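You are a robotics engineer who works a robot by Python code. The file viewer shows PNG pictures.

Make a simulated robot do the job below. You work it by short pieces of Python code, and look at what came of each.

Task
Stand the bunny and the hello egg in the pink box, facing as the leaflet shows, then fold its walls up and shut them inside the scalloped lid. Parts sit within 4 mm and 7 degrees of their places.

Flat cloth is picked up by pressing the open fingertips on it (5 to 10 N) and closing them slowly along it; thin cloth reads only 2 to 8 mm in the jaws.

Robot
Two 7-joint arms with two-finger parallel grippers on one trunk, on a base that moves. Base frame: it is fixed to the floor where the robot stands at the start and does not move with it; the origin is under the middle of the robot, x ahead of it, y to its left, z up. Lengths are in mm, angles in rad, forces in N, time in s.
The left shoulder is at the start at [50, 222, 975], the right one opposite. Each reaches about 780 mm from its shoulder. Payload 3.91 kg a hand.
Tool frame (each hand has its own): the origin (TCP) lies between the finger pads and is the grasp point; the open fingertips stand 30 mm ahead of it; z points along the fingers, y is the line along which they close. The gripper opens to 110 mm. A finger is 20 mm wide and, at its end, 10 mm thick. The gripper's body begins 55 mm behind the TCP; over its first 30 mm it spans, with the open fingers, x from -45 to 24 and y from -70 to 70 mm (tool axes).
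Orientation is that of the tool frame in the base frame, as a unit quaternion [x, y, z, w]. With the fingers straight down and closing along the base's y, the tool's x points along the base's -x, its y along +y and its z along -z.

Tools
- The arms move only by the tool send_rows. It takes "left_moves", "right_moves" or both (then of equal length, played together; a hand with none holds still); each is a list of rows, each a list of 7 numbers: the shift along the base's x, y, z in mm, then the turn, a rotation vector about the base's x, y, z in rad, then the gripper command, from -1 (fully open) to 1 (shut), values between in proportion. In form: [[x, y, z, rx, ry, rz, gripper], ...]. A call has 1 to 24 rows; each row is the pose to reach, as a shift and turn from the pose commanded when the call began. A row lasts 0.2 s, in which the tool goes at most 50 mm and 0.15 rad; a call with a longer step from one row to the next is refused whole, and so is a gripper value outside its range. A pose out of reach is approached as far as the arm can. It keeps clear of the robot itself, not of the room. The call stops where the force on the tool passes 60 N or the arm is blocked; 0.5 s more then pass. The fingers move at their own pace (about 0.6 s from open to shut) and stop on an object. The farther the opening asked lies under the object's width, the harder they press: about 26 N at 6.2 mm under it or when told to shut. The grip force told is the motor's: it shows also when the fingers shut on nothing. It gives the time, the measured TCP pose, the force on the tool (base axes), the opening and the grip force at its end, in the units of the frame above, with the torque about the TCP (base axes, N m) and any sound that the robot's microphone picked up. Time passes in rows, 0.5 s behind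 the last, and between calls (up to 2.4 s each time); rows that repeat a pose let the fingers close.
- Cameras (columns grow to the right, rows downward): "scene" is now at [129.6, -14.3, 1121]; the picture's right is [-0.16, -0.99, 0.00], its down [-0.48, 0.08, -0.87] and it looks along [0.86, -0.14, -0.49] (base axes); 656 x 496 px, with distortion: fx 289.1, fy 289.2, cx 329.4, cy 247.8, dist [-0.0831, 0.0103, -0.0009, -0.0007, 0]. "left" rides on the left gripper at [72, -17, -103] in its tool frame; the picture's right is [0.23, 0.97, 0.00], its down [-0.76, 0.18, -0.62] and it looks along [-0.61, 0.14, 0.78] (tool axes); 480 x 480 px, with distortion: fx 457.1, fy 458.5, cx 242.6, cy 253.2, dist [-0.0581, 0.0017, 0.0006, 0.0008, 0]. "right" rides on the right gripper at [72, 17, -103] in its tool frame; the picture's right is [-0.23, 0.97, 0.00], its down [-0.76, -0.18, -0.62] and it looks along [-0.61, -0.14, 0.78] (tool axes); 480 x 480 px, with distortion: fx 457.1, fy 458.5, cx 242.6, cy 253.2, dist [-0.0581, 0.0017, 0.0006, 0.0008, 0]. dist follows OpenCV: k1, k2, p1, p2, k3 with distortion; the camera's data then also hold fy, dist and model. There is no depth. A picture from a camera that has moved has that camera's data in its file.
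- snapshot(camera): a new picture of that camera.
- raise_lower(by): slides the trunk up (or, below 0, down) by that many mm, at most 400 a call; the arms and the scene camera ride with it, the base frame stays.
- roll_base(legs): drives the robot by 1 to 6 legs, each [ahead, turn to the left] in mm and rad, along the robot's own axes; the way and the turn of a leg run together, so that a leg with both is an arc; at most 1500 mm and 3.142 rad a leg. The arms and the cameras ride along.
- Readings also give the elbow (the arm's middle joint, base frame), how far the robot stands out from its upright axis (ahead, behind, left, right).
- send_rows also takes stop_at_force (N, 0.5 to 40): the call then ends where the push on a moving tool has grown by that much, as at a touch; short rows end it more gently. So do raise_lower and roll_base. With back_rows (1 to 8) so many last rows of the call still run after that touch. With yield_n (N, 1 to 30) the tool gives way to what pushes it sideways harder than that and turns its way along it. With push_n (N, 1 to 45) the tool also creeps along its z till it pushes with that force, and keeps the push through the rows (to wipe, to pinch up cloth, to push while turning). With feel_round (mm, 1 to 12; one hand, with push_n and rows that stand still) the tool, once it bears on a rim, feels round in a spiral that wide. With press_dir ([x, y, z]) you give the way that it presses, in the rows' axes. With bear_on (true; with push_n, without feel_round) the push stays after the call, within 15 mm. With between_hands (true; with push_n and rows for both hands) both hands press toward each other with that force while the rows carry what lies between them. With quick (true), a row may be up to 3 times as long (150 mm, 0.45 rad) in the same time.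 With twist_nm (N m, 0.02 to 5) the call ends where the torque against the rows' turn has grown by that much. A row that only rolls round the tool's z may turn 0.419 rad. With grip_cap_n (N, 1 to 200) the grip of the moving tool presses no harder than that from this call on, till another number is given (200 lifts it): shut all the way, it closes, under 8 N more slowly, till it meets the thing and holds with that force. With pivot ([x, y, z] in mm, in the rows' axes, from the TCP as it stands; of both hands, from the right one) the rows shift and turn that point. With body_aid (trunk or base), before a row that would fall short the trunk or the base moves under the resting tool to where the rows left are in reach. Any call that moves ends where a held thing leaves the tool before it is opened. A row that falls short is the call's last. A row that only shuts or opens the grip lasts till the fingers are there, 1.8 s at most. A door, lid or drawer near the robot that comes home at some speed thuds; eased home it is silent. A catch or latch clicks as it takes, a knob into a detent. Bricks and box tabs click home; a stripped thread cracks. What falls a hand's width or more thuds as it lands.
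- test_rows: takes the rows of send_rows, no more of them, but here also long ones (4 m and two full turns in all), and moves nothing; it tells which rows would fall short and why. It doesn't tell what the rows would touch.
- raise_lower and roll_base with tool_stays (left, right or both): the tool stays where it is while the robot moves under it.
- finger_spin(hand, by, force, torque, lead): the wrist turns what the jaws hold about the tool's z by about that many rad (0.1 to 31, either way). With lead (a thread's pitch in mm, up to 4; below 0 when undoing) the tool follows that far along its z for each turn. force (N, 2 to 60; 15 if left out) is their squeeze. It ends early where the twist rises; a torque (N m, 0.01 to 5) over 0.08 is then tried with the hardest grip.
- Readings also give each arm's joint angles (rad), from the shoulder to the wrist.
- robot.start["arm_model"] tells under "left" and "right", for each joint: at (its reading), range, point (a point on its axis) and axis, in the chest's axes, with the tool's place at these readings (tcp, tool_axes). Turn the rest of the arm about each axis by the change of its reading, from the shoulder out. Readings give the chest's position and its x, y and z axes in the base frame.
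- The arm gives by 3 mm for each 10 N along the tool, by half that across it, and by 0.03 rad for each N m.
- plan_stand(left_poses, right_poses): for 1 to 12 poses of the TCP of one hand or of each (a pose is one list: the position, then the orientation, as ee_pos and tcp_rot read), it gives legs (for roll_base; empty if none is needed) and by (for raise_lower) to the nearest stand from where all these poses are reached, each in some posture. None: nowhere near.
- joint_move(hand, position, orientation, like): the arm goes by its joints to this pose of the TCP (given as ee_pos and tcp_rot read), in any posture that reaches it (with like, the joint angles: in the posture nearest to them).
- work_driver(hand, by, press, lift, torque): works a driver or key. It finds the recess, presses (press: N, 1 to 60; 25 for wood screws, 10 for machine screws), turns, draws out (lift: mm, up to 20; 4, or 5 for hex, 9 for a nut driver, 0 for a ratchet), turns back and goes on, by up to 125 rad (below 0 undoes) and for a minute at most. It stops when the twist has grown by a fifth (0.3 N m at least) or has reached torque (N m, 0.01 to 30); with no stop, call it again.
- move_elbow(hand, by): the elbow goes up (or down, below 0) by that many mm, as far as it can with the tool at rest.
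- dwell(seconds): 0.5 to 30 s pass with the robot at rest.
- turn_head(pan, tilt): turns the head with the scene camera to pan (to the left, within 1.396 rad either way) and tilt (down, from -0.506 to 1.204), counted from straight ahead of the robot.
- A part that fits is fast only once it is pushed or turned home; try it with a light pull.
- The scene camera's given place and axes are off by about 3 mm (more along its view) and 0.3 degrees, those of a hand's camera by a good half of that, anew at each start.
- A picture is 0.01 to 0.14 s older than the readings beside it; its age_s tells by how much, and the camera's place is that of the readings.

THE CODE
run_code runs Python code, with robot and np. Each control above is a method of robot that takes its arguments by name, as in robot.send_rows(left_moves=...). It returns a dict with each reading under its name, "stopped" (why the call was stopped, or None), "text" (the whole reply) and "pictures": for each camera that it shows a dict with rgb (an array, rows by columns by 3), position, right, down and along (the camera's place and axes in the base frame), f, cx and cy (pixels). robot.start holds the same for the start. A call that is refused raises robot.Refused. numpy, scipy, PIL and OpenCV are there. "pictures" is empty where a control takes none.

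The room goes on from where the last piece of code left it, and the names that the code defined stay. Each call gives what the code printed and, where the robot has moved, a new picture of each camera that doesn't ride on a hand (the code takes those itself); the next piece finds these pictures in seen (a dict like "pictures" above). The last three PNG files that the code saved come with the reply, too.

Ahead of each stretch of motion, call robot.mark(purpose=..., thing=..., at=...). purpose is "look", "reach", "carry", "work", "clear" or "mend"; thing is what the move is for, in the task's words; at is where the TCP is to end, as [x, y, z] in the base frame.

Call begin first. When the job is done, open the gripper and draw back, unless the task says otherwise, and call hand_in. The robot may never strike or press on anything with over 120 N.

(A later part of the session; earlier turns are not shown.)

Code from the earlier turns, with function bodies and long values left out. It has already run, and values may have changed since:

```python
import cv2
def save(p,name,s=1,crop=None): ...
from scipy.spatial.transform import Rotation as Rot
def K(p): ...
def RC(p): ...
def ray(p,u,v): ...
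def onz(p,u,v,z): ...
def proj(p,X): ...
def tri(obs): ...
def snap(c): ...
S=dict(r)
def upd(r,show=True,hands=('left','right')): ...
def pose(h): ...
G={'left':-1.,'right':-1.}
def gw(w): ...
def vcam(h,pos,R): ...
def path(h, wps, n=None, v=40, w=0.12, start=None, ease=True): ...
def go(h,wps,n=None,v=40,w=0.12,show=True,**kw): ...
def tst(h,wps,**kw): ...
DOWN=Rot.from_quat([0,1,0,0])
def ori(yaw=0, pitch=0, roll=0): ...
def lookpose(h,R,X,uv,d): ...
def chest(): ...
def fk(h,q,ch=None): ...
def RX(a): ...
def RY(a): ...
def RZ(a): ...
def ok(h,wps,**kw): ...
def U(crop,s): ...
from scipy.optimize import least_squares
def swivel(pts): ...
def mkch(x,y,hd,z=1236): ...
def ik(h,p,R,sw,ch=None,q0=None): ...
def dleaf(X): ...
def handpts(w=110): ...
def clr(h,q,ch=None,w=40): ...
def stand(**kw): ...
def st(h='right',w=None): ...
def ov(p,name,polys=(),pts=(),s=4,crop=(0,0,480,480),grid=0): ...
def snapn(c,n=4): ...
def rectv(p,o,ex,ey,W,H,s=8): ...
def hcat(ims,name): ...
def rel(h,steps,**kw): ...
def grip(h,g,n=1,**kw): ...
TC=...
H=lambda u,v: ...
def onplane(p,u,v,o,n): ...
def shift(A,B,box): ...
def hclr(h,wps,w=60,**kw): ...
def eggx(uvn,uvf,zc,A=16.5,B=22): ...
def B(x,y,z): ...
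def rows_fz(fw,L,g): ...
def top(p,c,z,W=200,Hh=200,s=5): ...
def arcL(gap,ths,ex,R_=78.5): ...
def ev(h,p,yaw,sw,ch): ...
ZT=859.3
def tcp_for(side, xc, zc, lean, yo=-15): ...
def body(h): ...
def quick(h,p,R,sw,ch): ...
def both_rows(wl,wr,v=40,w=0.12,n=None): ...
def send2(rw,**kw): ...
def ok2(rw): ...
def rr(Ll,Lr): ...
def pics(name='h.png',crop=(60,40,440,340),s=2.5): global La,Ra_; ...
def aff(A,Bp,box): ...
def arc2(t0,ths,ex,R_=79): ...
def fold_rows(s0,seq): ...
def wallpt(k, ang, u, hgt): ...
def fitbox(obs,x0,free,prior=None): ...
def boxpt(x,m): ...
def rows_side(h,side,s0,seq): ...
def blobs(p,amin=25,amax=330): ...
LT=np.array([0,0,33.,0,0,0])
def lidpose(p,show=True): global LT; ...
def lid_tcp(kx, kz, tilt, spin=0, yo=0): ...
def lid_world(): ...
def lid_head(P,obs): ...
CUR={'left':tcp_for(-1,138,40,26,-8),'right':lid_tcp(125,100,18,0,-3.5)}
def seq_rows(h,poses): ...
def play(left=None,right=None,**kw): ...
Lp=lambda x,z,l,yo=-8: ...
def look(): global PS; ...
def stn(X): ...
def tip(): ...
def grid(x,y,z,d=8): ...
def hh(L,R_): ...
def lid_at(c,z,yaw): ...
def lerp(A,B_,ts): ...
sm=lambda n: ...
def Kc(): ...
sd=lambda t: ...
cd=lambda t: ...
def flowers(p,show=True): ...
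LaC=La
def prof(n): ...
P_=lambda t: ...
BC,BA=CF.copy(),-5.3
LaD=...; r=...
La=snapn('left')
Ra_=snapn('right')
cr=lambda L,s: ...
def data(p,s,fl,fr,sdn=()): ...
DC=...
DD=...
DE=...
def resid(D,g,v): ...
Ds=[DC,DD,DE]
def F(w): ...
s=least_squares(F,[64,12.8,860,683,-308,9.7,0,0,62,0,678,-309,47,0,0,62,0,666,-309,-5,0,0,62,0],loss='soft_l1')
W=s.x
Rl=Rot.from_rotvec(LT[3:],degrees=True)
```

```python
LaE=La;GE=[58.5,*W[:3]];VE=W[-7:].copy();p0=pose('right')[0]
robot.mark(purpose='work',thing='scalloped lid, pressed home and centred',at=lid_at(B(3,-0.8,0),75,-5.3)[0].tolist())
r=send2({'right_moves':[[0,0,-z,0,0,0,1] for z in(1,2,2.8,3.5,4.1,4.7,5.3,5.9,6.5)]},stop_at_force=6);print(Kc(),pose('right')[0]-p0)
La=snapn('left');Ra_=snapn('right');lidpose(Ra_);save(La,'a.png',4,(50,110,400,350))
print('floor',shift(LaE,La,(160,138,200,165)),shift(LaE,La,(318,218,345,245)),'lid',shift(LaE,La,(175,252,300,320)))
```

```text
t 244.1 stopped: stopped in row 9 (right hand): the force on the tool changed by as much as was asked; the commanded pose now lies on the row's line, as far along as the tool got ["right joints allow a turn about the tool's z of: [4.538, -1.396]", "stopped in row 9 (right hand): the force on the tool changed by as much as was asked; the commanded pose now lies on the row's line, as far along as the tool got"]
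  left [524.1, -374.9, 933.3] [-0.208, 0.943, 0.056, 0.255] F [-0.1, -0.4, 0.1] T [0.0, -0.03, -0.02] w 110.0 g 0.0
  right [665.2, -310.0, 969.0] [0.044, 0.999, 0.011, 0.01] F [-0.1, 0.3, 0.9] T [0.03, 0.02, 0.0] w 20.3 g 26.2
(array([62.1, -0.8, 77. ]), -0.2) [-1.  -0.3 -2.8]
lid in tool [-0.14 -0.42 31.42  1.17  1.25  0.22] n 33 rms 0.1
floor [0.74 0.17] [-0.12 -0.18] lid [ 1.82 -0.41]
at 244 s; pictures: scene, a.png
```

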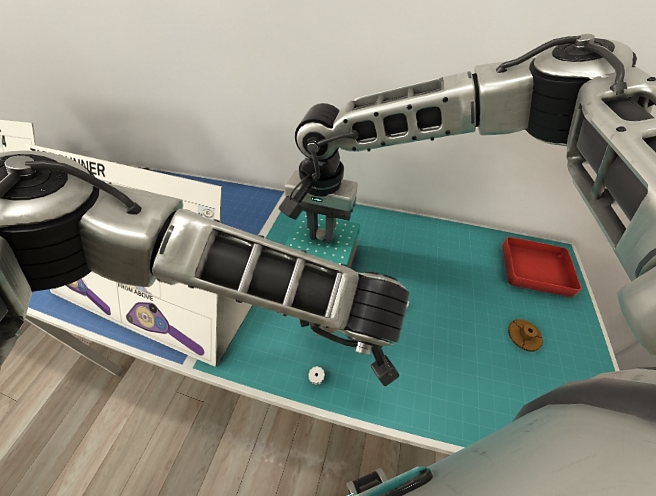

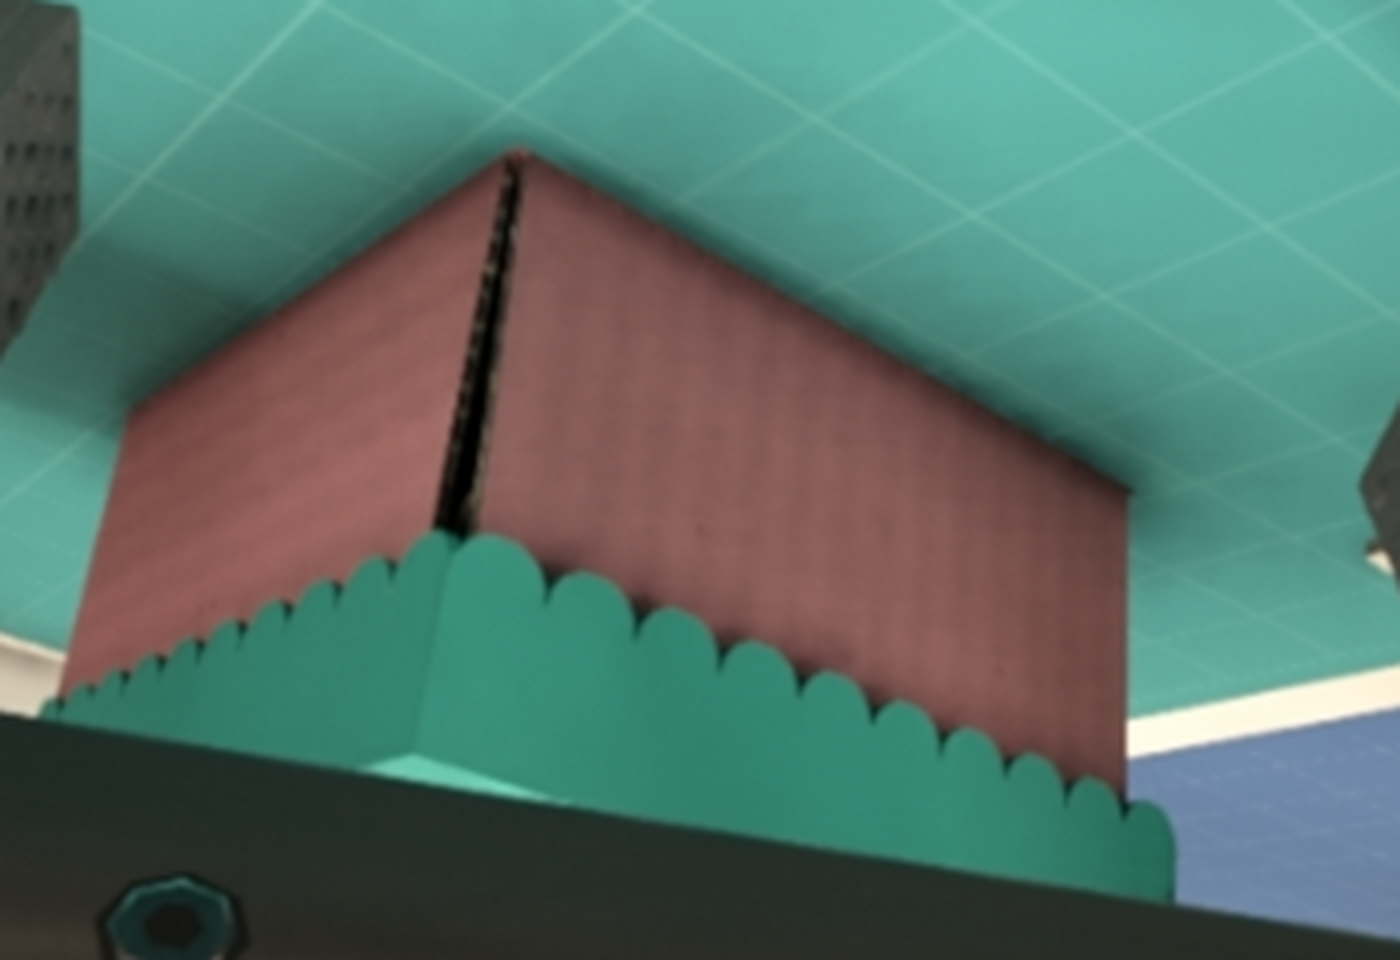

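```python
up=lambda p:cv2.resize(np.asarray(p['rgb']).astype(np.uint8),None,fx=4,fy=4,interpolation=cv2.INTER_CUBIC)
def track(A,B_,uv,w=6,rg=9,g=(0,0)):
    u,v=np.round((np.array(uv)+0.5)*4-0.5).astype(int);w*=4;rg=int(rg*4);gu,gv=(np.array(g)*4).round().astype(int)
    m=cv2.matchTemplate(B_[v+gv-w-rg:v+gv+w+rg+1,u+gu-w-rg:u+gu+w+rg+1],A[v-w:v+w+1,u-w:u+w+1],cv2.TM_CCOEFF_NORMED);l=cv2.minMaxLoc(m)[3]
    return uv+(np.array(l)-rg+[gu,gv])/4
def offs(p):
    A,B_=up(LaE),up(p);D=dict(p=p,fl=[(k,track(A,B_,uv)) for k,uv in DE['fl']])
    g=track(A,B_,DE['fr'][0],7,10)-DE['fr'][0]
    D['fr']=np.array([track(A,B_,uv,6,4,g) for uv in DE['fr']]);D['sd']=np.array([track(A,B_,uv,5,4,g) for uv in DE['sd'][:5]])
    s=least_squares(lambda v:resid(D,GE,v),VE,loss='soft_l1');print('floor',s.x[:3].round(1),'lid offset',s.x[3:5].round(1),'notch z',s.x[5].round(1),'yaw',s.x[6].round(1),'rms',np.sqrt(np.mean(s.fun**2)).round(2));return s.x
offs(LaE);v=offs(La)
d=-RZ(BA).apply([*np.clip(v[3:5],-3.4,3.4),0])*1.15
r=send2({'right_moves':[[float(d[0]*t),float(d[1]*t),0,0,0,0,1] for t in(0,0,0,.25,.55,.85,1,1)]},push_n=5,press_dir=[0,0,-1]);print(Kc(),r['right_mean force'])
La=snapn('left');Ra_=snapn('right');lidpose(Ra_);v=offs(La);save(La,'a.png',4,(50,110,400,350))
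```

```text
floor [ 667.4 -311.6   -4.6] lid offset [-3.2  0.8] notch z 58.5 yaw -0.4 rms 0.68
floor [ 665.5 -313.1   -5.2] lid offset [-2.6  2.3] notch z 56.4 yaw -0.1 rms 0.55
t 245.9 stopped: None ["right joints allow a turn about the tool's z of: [4.538, -1.396]"]
  left [523.8, -374.9, 933.4] [-0.209, 0.942, 0.057, 0.255] F [0.1, -0.6, 0.4] T [0.01, -0.02, 0.01] w 110.0 g 0.0
  right [667.2, -314.0, 968.0] [0.043, 0.999, 0.01, 0.009] F [-1.5, 0.5, 3.9] T [0.02, -0.05, -0.01] w 20.3 g 26.3
Traceback (most recent call last):
  File "code135", line 13, in <module>
    r=send2({'right_moves':[[float(d[0]*t),float(d[1]*t),0,0,0,0,1] for t in(0,0,0,.25,.55,.85,1,1)]},push_n=5,press_dir=[0,0,-1]);print(Kc(),r['right_mean force'])
                                                                                                                                              ~^^^^^^^^^^^^^^^^^^^^
KeyError: 'right_mean force'
at 246 s; pictures: scene
```

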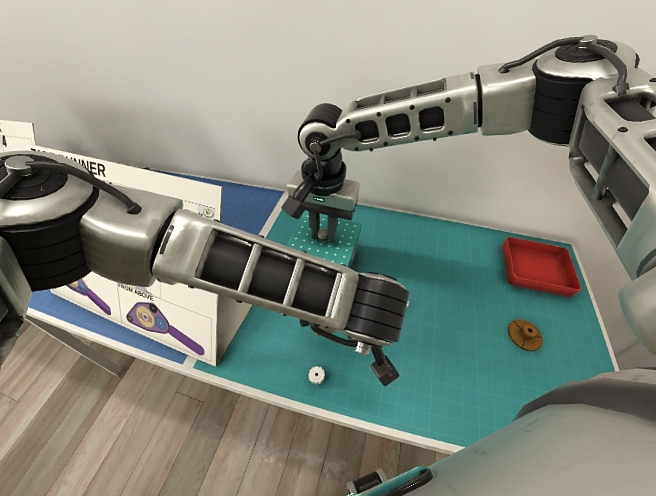

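```python
LaF=La;La=snapn('left');Ra_=snapn('right');lidpose(Ra_);v=offs(La);print(Kc());save(La,'a.png',4,(50,110,400,350))
```

```text
lid in tool [-0.13 -0.42 31.42  1.17  1.28  0.22] n 33 rms 0.11
floor [ 669.3 -311.5   -5.6] lid offset [-3.1 -1. ] notch z 55.5 yaw 0.4 rms 0.89
(array([64.3, -4.6, 75.5]), 0.3)
at 246 s; pictures: a.png
```

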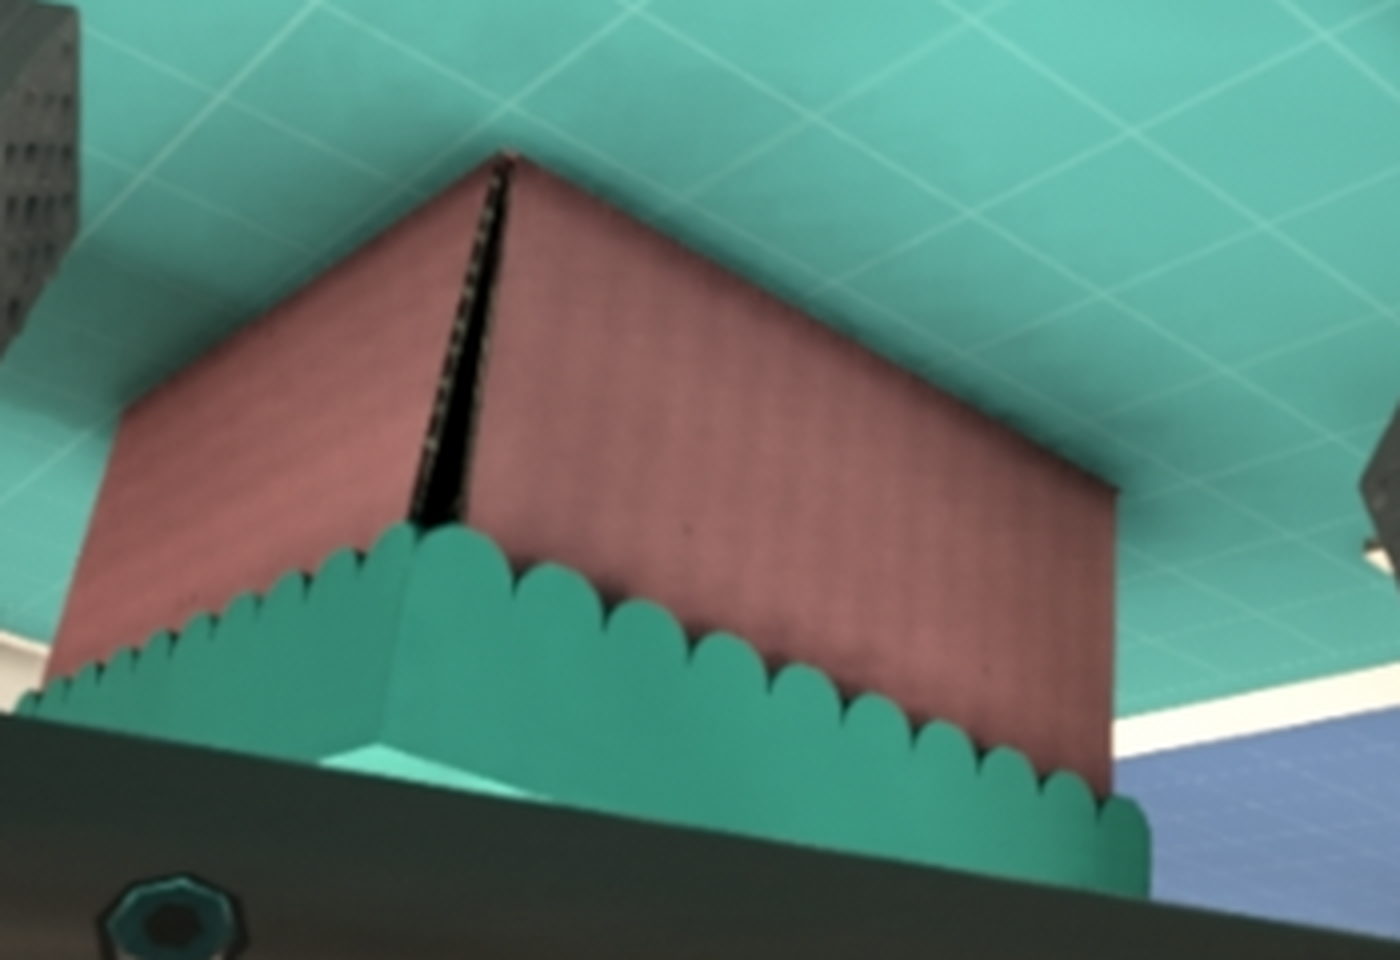

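```python
from scipy.ndimage import map_coordinates
def avg(c,n=6):
    ps=[snapn(c) for _ in range(n)];p=dict(ps[-1]);p['rgb']=np.mean([np.asarray(q['rgb'],float) for q in ps],0);return p
def edge(p,a,b,s,rg=2.2):
    # sub-pixel border of the pink face along the segment a-b
    a,b=cr(a,s),cr(b,s);im=np.asarray(p['rgb'],float);ch=im[...,0]-0.8*im[...,1];d=(b-a)/np.linalg.norm(b-a);n=np.array([-d[1],d[0]]);ts=np.arange(-rg,rg+.01,0.1);P=[]
    for t in np.linspace(0.08,0.92,40):
        c=a+(b-a)*t;v=map_coordinates(ch,(c[None]+ts[:,None]*n).T[::-1],order=3);g=np.abs(np.gradient(v))**3;P.append(c+n*(g@ts)/g.sum())
    Dn=np.array([ray(p,*q)[1] for q in P]);return np.linalg.svd(Dn)[2][-1]
def lean(p,n,yaw,out):
    # lean (deg, outward positive) of a wall whose outward normal is 'out' in box-view axes
    o=RZ(yaw).apply([*out,0]);return round(float(np.degrees(np.arctan(-n[2]/(n@o)))),2)
print('C purple near/far',lean(LaC,edge(LaC,(423,283),(294,708),5),10.3,(0,-1)),lean(LaC,edge(LaC,(250,615),(183,820),5),10.3,(0,-1)),
      ' yellow-left edges: y-lean if x-lean=0',lean(LaC,edge(LaC,(441,283),(358,715),5),10.3,(0,-1)),lean(LaC,edge(LaC,(1362,592),(1337,978),5),10.3,(0,-1)))
for nm,p,E in[('E',LaE,[((519,180),(474,552)),((1129,497),(1122,815)),((500,180),(427,548)),((124,427),(53,712))]),
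              ('F',LaF,[((522,170),(478,530)),((1130,493),(1125,800)),((504,168),(436,528)),((133,410),(59,695))]),
              ('now',La,[((511,172),(468,520)),((1118,495),(1111,795)),((492,172),(409,520)),((124,412),(44,688))])]:
    print(nm,'purple',[lean(p,edge(p,*e,4),-5,(-1,0)) for e in E[:2]],'yellow right',[lean(p,edge(p,*e,4),-5,(0,-1)) for e in E[2:]])
```

```text
C purple near/far 2.75 3.23  yellow-left edges: y-lean if x-lean=0 -1.43 0.13
E purple [6.0, 1.58] yellow right [0.24, -1.4]
F purple [5.86, 2.35] yellow right [0.16, -0.98]
now purple [5.69, 2.12] yellow right [2.36, 0.95]
at 246 s; pictures: none, as the robot has not moved
```

```python
LaG=La;p,R=pose('right')
rows=[[0,0,0,0,0,0,gw(50)],[0,0,0,0,0,0,gw(60)]]+[[-10*a,-110*a,z,0,0,0,-1 if i>1 else gw(80)] for i,(a,z) in enumerate([(0,8),(0.01,28),(0.1,55),(0.3,80),(0.58,97),(0.85,106),(1,110)])]
robot.mark(purpose='clear',thing='scalloped lid',at=(p+[-10,-110,110]).tolist())
if ok2({'right_moves':rows}): r=send2({'right_moves':rows})
La=snapn('left');Ra_=snapn('right');v=offs(La);save(La,'a.png',4,(50,110,400,350));save(Ra_,'b.png',2)
```

```text
t 248.8 stopped: None ["right joints allow a turn about the tool's z of: [4.538, -1.396]"]
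  left [524.2, -375.0, 933.3] [-0.209, 0.943, 0.057, 0.255] F [0.0, 0.0, 0.4] T [0.0, -0.04, 0.0] w 110.0 g 0.1
  right [657.7, -426.5, 1076.4] [0.044, 0.999, 0.011, 0.011] F [-0.2, 0.6, 0.0] T [0.05, 0.02, -0.01] w 110.2 g 0.1
floor [ 667.7 -315.7   -6.6] lid offset [-5.1 -0. ] notch z 56.7 yaw -0.7 rms 2.36
at 249 s; pictures: scene, a.png, b.png
```

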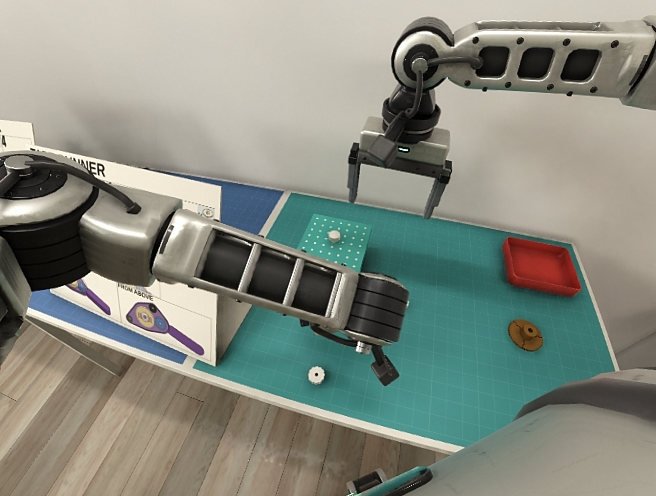

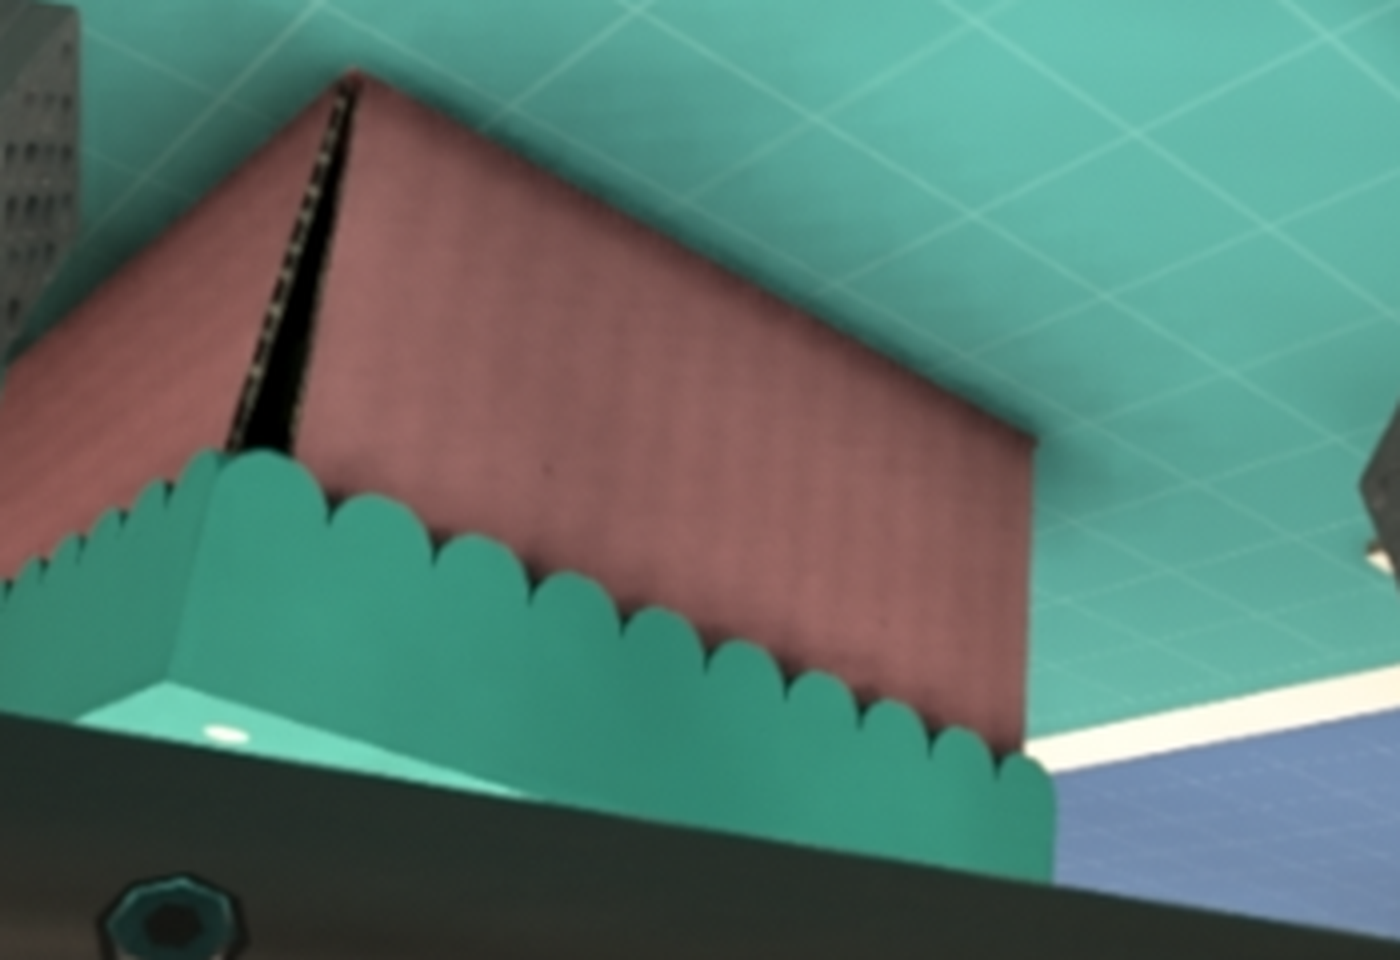

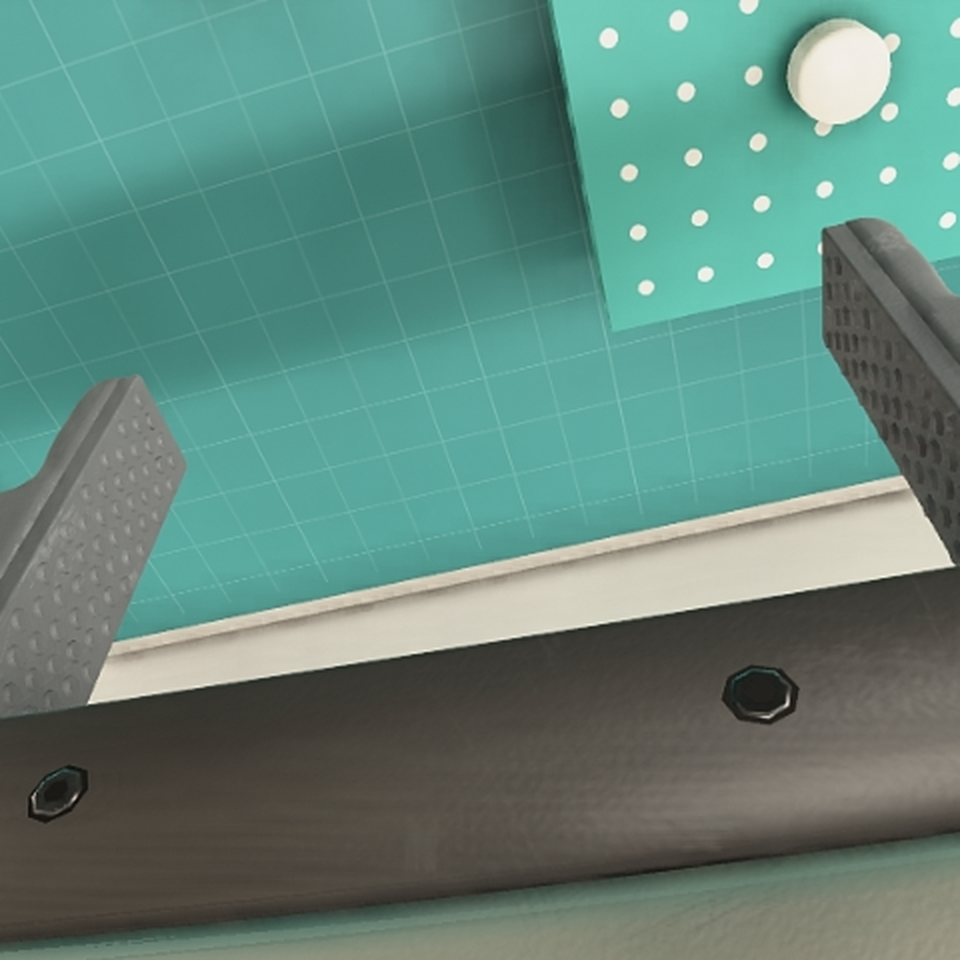

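```python
LaH=La
DH=data(La,4,[((-1,-1),(356,68)),((-1,1),(1038,437)),((1,-1),(8,362))],[(328,527),(432,569),(529,607),(620,640),(705,674),(784,704),(859,732),(929,759),(996,782)],[(168,510),(120,540),(79,564),(41,586),(6,604)])
s=least_squares(lambda v:resid(DH,GE,v),VE,loss='soft_l1');print(s.x.round(2),np.sqrt(np.mean(s.fun**2)))
E=[((358,90),(297,450)),((1035,445),(1024,748)),((338,88),(224,446))]
print('purple',[lean(La,edge(La,*e,4),s.x[2],(-1,0)) for e in E[:2]],'yellow right',[lean(La,edge(La,*e,4),s.x[2],(0,-1)) for e in E[2:]])
print('cam in box axes',RZ(-s.x[2]).apply(np.array(La['position'])-[*s.x[:2],ZT]).round())
save(La,'a.png',4,(0,110,350,350))
```

```text
[ 665.28 -332.89   -4.67   -1.33   -1.67   56.05   -0.04] 0.8036572636837089
purple [6.43, 2.28] yellow right [3.41]
cam in box axes [-227. -124.  126.]
at 249 s; pictures: a.png
```

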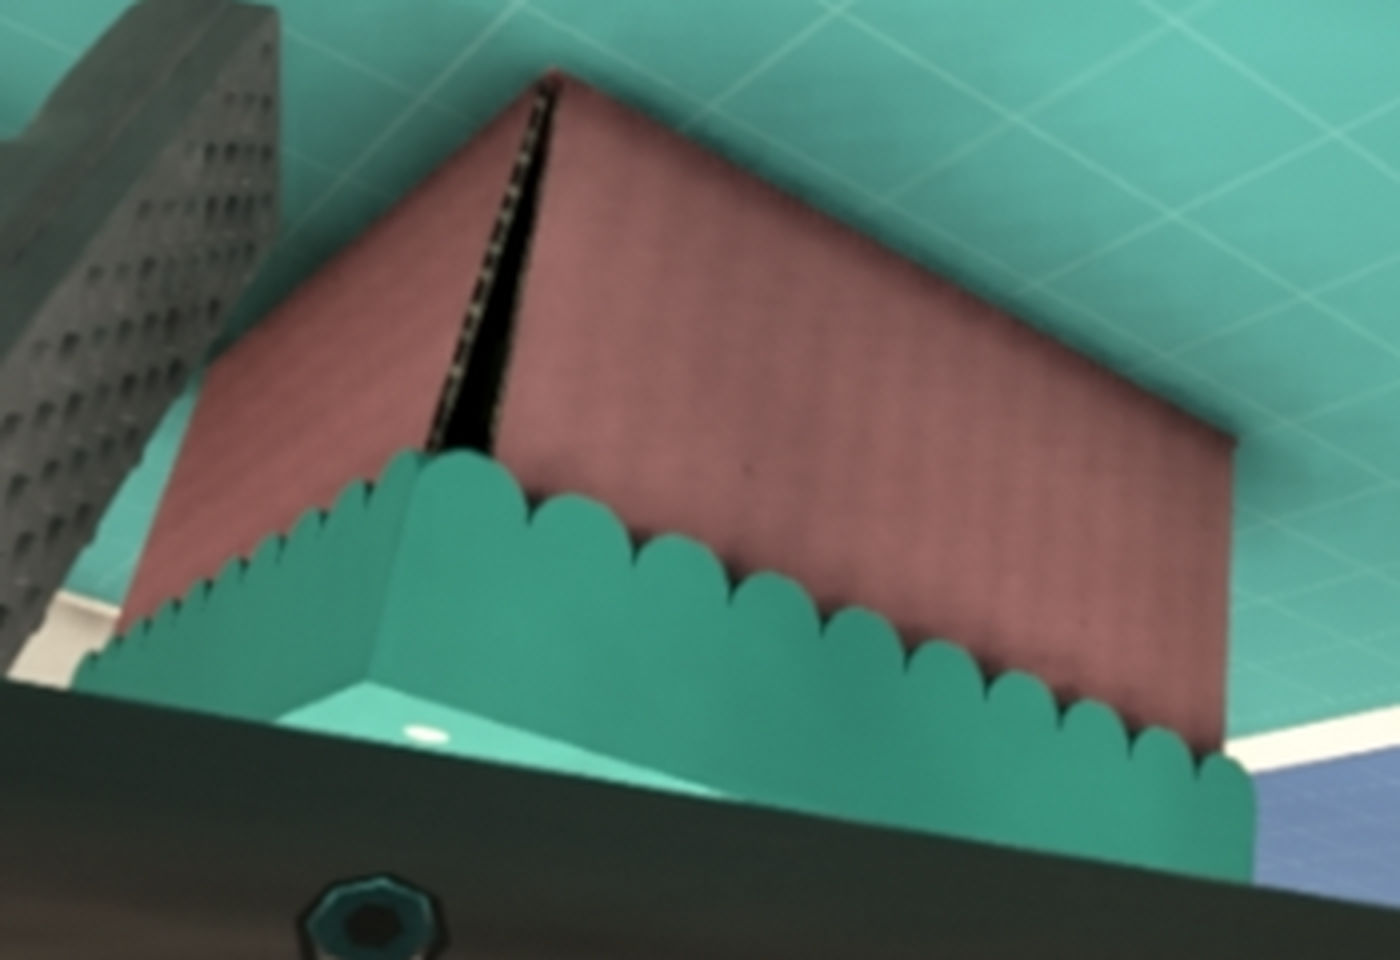

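```python
BC,BA=np.array([*s.x[:2],0.]),float(s.x[2])
print('knob by right cam',stn(onz(Ra_,*H(845,74),ZT+77+14)),'lid corner',stn(onz(Ra_,*H(613,331),ZT+77)))
CUR['right']=pose('right');T_=(B(-25,-40,ZT+77.5+30+3),RZ(BA)*DOWN)
A1=(T_[0]+[0,0,14],T_[1]);Rr=lerp(CUR['right'],A1,[.1,.35,.65,.88,1])+lerp(A1,T_,[.6,1])
rw={'right_moves':seq_rows('right',Rr)}
for row,g in zip(rw['right_moves'],[-.5,0,.5,gw(12),gw(12),gw(12),gw(12)]): row[6]=float(g)
print([hh(CUR['left'],b) for b in Rr],rw['right_moves'][-1])
```

```text
knob by right cam [-0.1 -2.6 91. ] lid corner [ 62.9 -66.6  77. ]
[86, 71, 49, 32, 25, 21, 18] [-20.589374352659775, 55.77966223488278, -106.60000000000014, -0.021085227071812856, 0.022876222039370495, 0.006595444922817527, 0.7818181818181819]
at 249 s; pictures: none, as the robot has not moved
```

```python
T_=(B(-4,-38,ZT+77.5+30+2.5),RZ(BA)*DOWN)
A1=(T_[0]+[0,0,16],T_[1]);Rr=lerp(CUR['right'],A1,[.1,.35,.65,.88,1])+lerp(A1,T_,[.6,1])
rw={'right_moves':seq_rows('right',Rr)}
for row,g in zip(rw['right_moves'],[-.2,.6,gw(12),gw(12),gw(12),gw(12),gw(12)]): row[6]=float(g)
print([hh(CUR['left'],b) for b in Rr])
robot.mark(purpose='mend',thing='scalloped lid, centred over the box',at=(T_[0]+[3,2.5,-2.5]).tolist())
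if ok2(rw):
    r=send2(rw)
    if not r['stopped']:
        d=RZ(BA).apply([3.2,2.8,0])
        r=send2({'right_moves':[[float(d[0]*t),float(d[1]*t),0,0,0,0,G['right']] for t in(0,0,0,0,0,.25,.55,.85,1,1,1)]},push_n=6);print({k:v for k,v in r.items() if 'mean' in k})
La=snapn('left');Ra_=snapn('right');save(La,'a.png',4,(50,110,400,350));save(Ra_,'b.png',1.5)
EH=[((358,90),(297,450)),((1035,445),(1024,748)),((338,88),(224,446))]
```

```text
[88, 76, 56, 45, 42, 37, 34]
t 250.6 stopped: None ["right joints allow a turn about the tool's z of: [4.538, -1.396]"]
  left [524.2, -375.0, 933.3] [-0.209, 0.943, 0.057, 0.255] F [0.0, -0.9, 0.6] T [-0.03, 0.02, -0.03] w 110.0 g 0.0
  right [658.8, -366.0, 968.8] [0.04, 0.999, 0.001, -0.002] F [0.4, 0.5, 0.4] T [0.01, 0.03, 0.02] w 11.9 g 0.0
t 252.9 stopped: None ["right joints allow a turn about the tool's z of: [4.538, -1.396]"]
  left [523.7, -374.9, 933.5] [-0.209, 0.942, 0.056, 0.256] F [0.0, 0.1, -0.3] T [0.01, 0.0, -0.03] w 110.0 g 0.0
  right [661.5, -361.7, 968.8] [0.039, 0.999, 0.002, -0.002] F [-3.1, 0.0, 5.2] T [0.0, 0.01, 0.01] w 11.9 g 0.0
{'left_mean force': [-0.5, -0.2, -0.1], 'right_mean force': [-2.51, -0.36, 6.2]}
at 253 s; pictures: scene, a.png, b.png
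```

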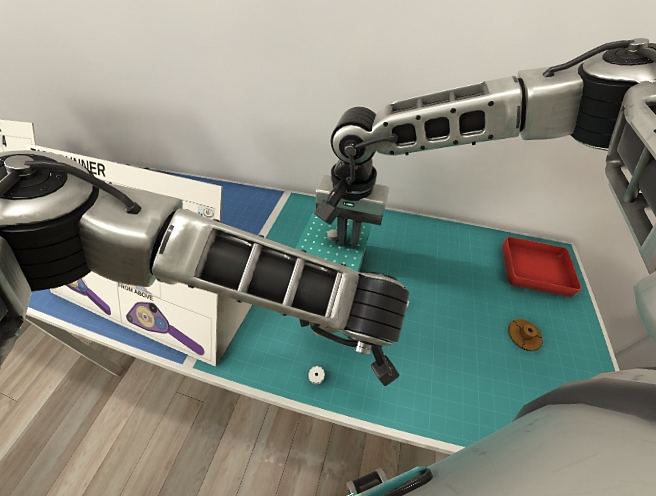

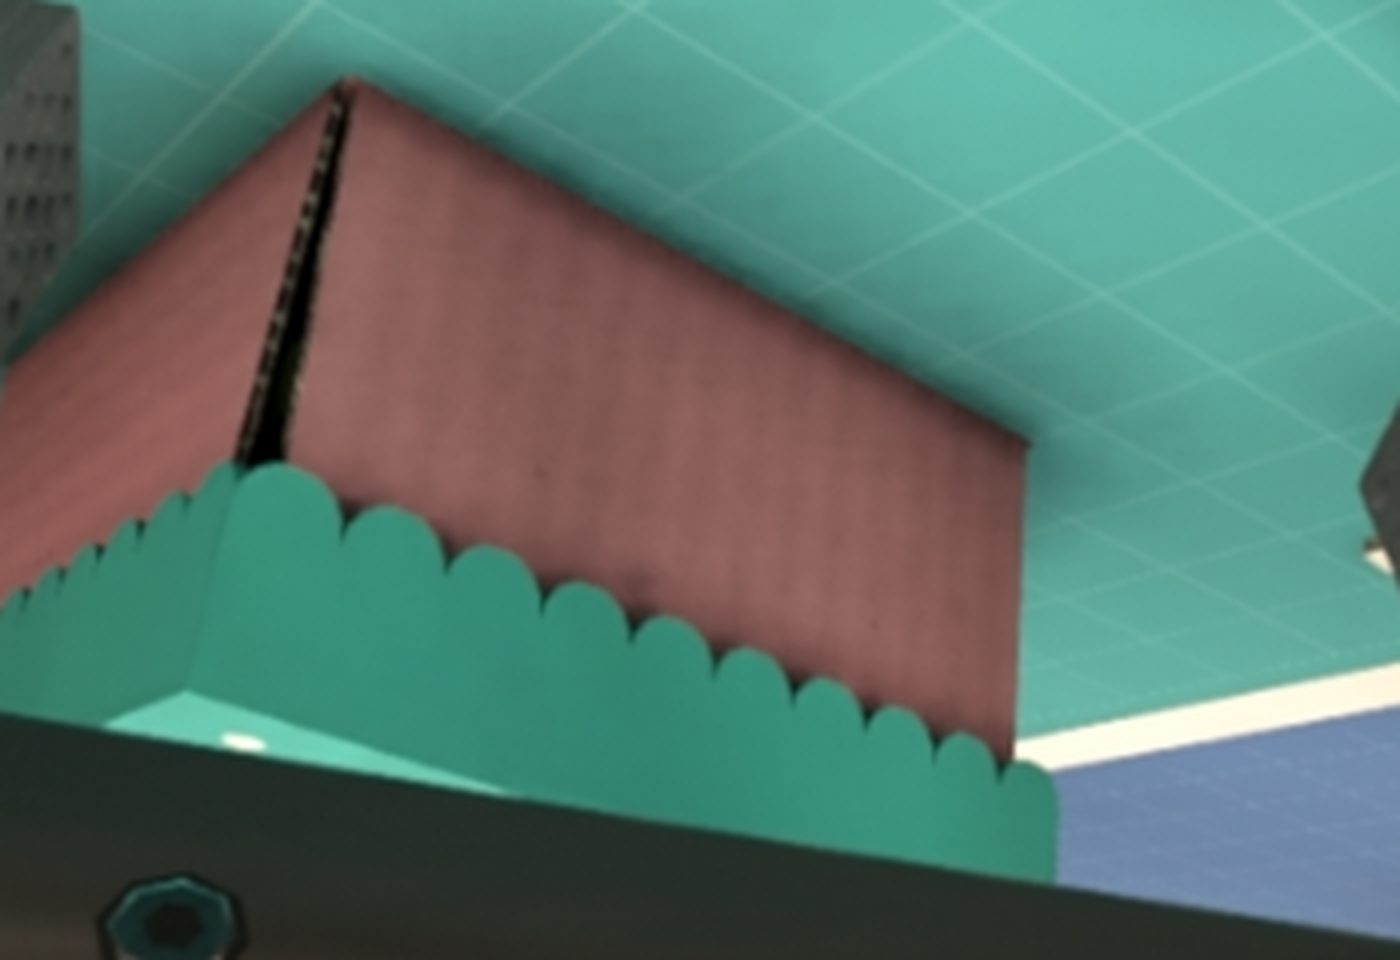

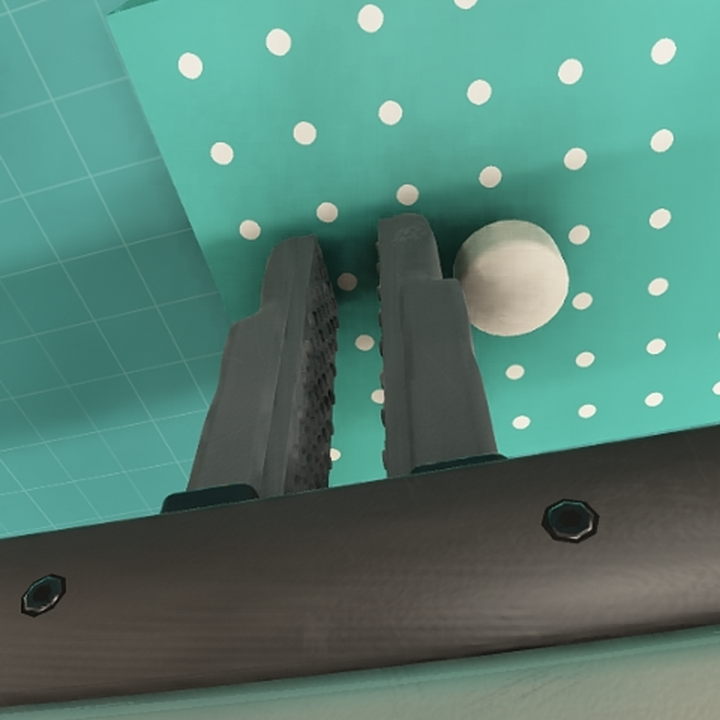

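```python
def leans(p,E):
    a=[lean(p,edge(p,*E[0],4),BA,(-1,0))-3.28,lean(p,edge(p,*E[1],4),BA,(-1,0))+1.21,lean(p,edge(p,*E[2],4),BA,(0,-1))-0.5]
    pu=0.2*a[0]+0.8*a[1];print('purple',np.round(a[:2],2),'yellow right',round(a[2],2),'-> lid offset mm',round(-(pu-1.1)*1.33,1),round(-(a[2]-1.1)*1.33,1))
EI=[((351,95),(287,460)),((1028,450),(1013,757)),((332,93),(235,460))]
leans(LaH,EH);leans(La,EI);LaI=La
```

```text
purple [3.15 3.49] yellow right 2.91 -> lid offset mm -3.1 -2.4
purple [2.75 3.26] yellow right 0.97 -> lid offset mm -2.7 0.2
at 253 s; pictures: none, as the robot has not moved
```

```python
p,R=pose('right');g0=G['right']
rows=[[-0.8,0,0.8,0,0,0,g0],[-1,0,3,0,0,0,g0],[-1,0,14,0,0,0,g0]]+[[-1-10*a,-110*a,z,0,0,0,g] for a,z,g in[(0.03,38,g0),(0.15,66,0.3),(0.38,92,-0.3),(0.65,110,-1),(0.88,120,-1),(1,124,-1)]]
robot.mark(purpose='clear',thing='scalloped lid',at=(p+[-11,-110,124]).tolist())
if ok2({'right_moves':rows}): r=send2({'right_moves':rows})
La=snapn('left');Ra_=snapn('right');save(La,'a.png',4,(50,110,400,350));save(Ra_,'b.png',1.5)
A,B_=up(LaI),up(La);g=[(track(A,B_,cr(q,4))-cr(q,4))*4 for q in[(348,75),(1030,442)]];print(g)
EJ=[tuple(np.array(q)+g[k] for q in e) for e,k in zip(EI,(0,1,0))];leans(La,EJ);st('left')
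```

```text
t 255.1 stopped: None ["right joints allow a turn about the tool's z of: [4.712, -1.222]"]
  left [524.2, -374.9, 933.3] [-0.21, 0.942, 0.057, 0.255] F [0.0, 0.0, 0.8] T [0.01, -0.02, 0.0] w 110.0 g 0.0
  right [652.1, -472.8, 1090.0] [0.04, 0.999, 0.0, -0.002] F [0.3, 0.8, 0.1] T [-0.02, 0.02, 0.03] w 109.8 g 0.1
[array([1., 1.]), array([1., 2.])]
purple [2.98 3.37] yellow right 1.25 -> lid offset mm -2.9 -0.2
  q [1.52, -0.258, -2.0, 1.719, -2.194, 1.381, -1.089] elbow [388.3, -154.5, 1217.0] {'upper': 136, 'fore': 113, 'wrist': 162, 'hand': 106, 'sw': 76} chest z 1235.5
at 255 s; pictures: scene, a.png, b.png
```

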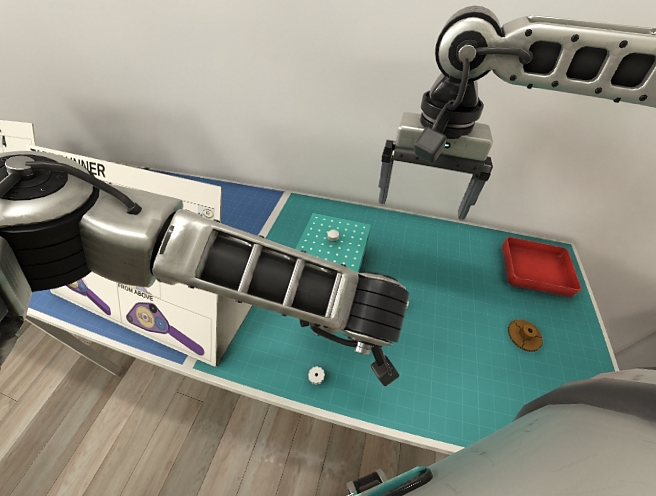

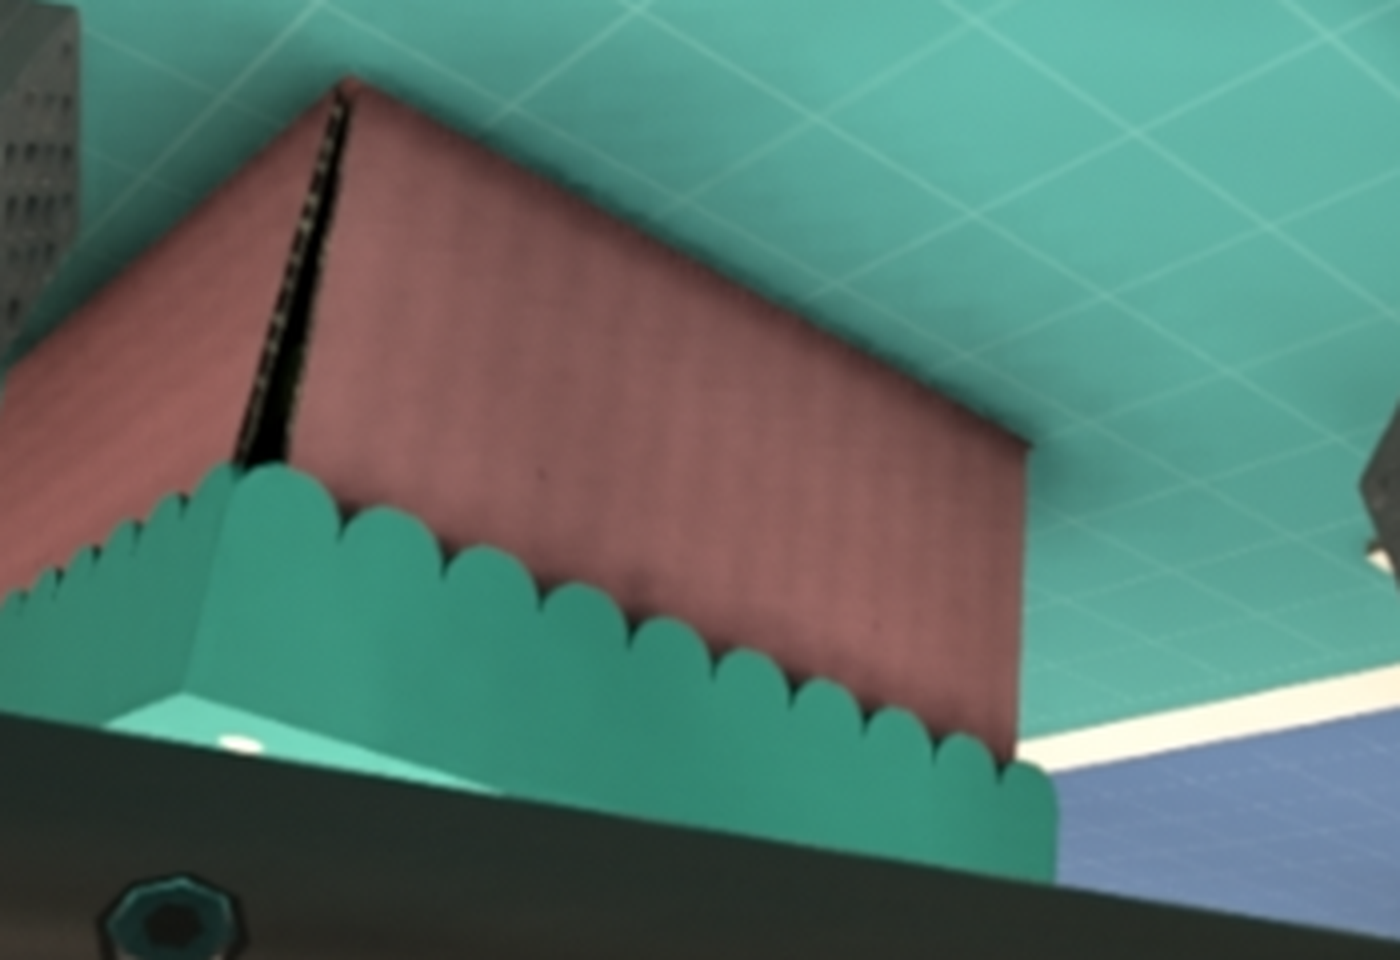

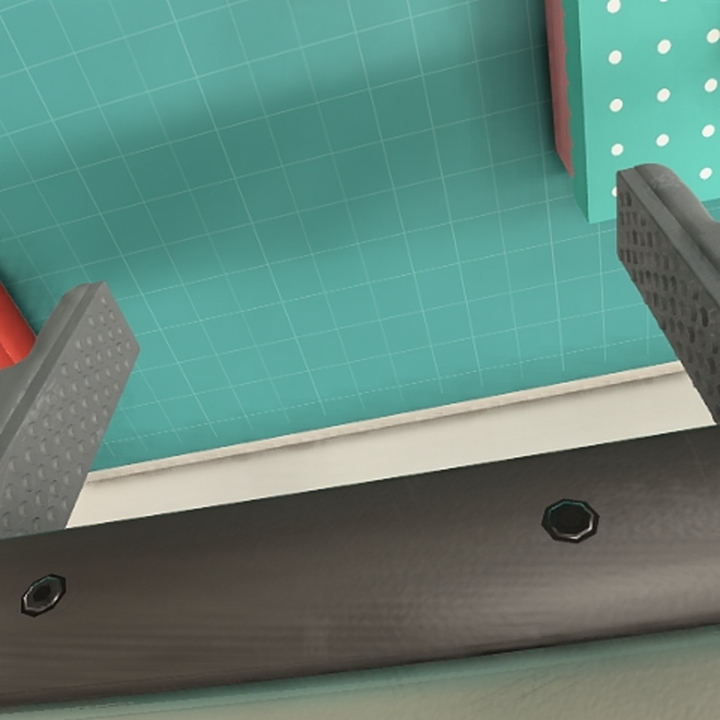

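```python
p,R=pose('left');CUR['left']=(p,R);T_=(p+[-35,0,110],RZ(25)*RY(-12)*DOWN)
Ll=lerp(CUR['left'],T_,sm(6));q=S['left_joint angles'];cl=[]
for a in Ll: q,e=ik('left',*a,72,q0=q);c=clr('left',q,w=110);cl.append(min(c[k] for k in('upper','fore','wrist','hand')))
print(cl,q.round(2),[hh(a,pose('right')) for a in Ll])
if min(cl)>40:
    robot.mark(purpose='clear',thing='pink box',at=T_[0].tolist());r=play(left=Ll)
La=snapn('left');PS=snapn('scene');save(La,'a.png',3,(0,0,480,400));save(PS,'s.png',2)
```

```text
[104, 101, 99, 99, 101, 102] [ 1.8  -0.13 -1.76  1.82 -1.6   1.36 -1.31] [93, 81, 66, 42, 26, 21]
t 256.8 stopped: None ["left joints allow a turn about the tool's z of: [1.571, -4.363]"]
  left [489.2, -376.3, 1041.6] [-0.215, 0.971, 0.02, 0.102] F [0.5, -0.6, -0.1] T [0.0, 0.01, 0.02] w 110.0 g 0.1
  right [652.2, -472.3, 1089.8] [0.04, 0.999, -0.001, -0.001] F [-0.2, -0.1, 0.6] T [-0.02, 0.0, 0.0] w 109.8 g 0.1
{}
at 257 s; pictures: scene, a.png, s.png
```

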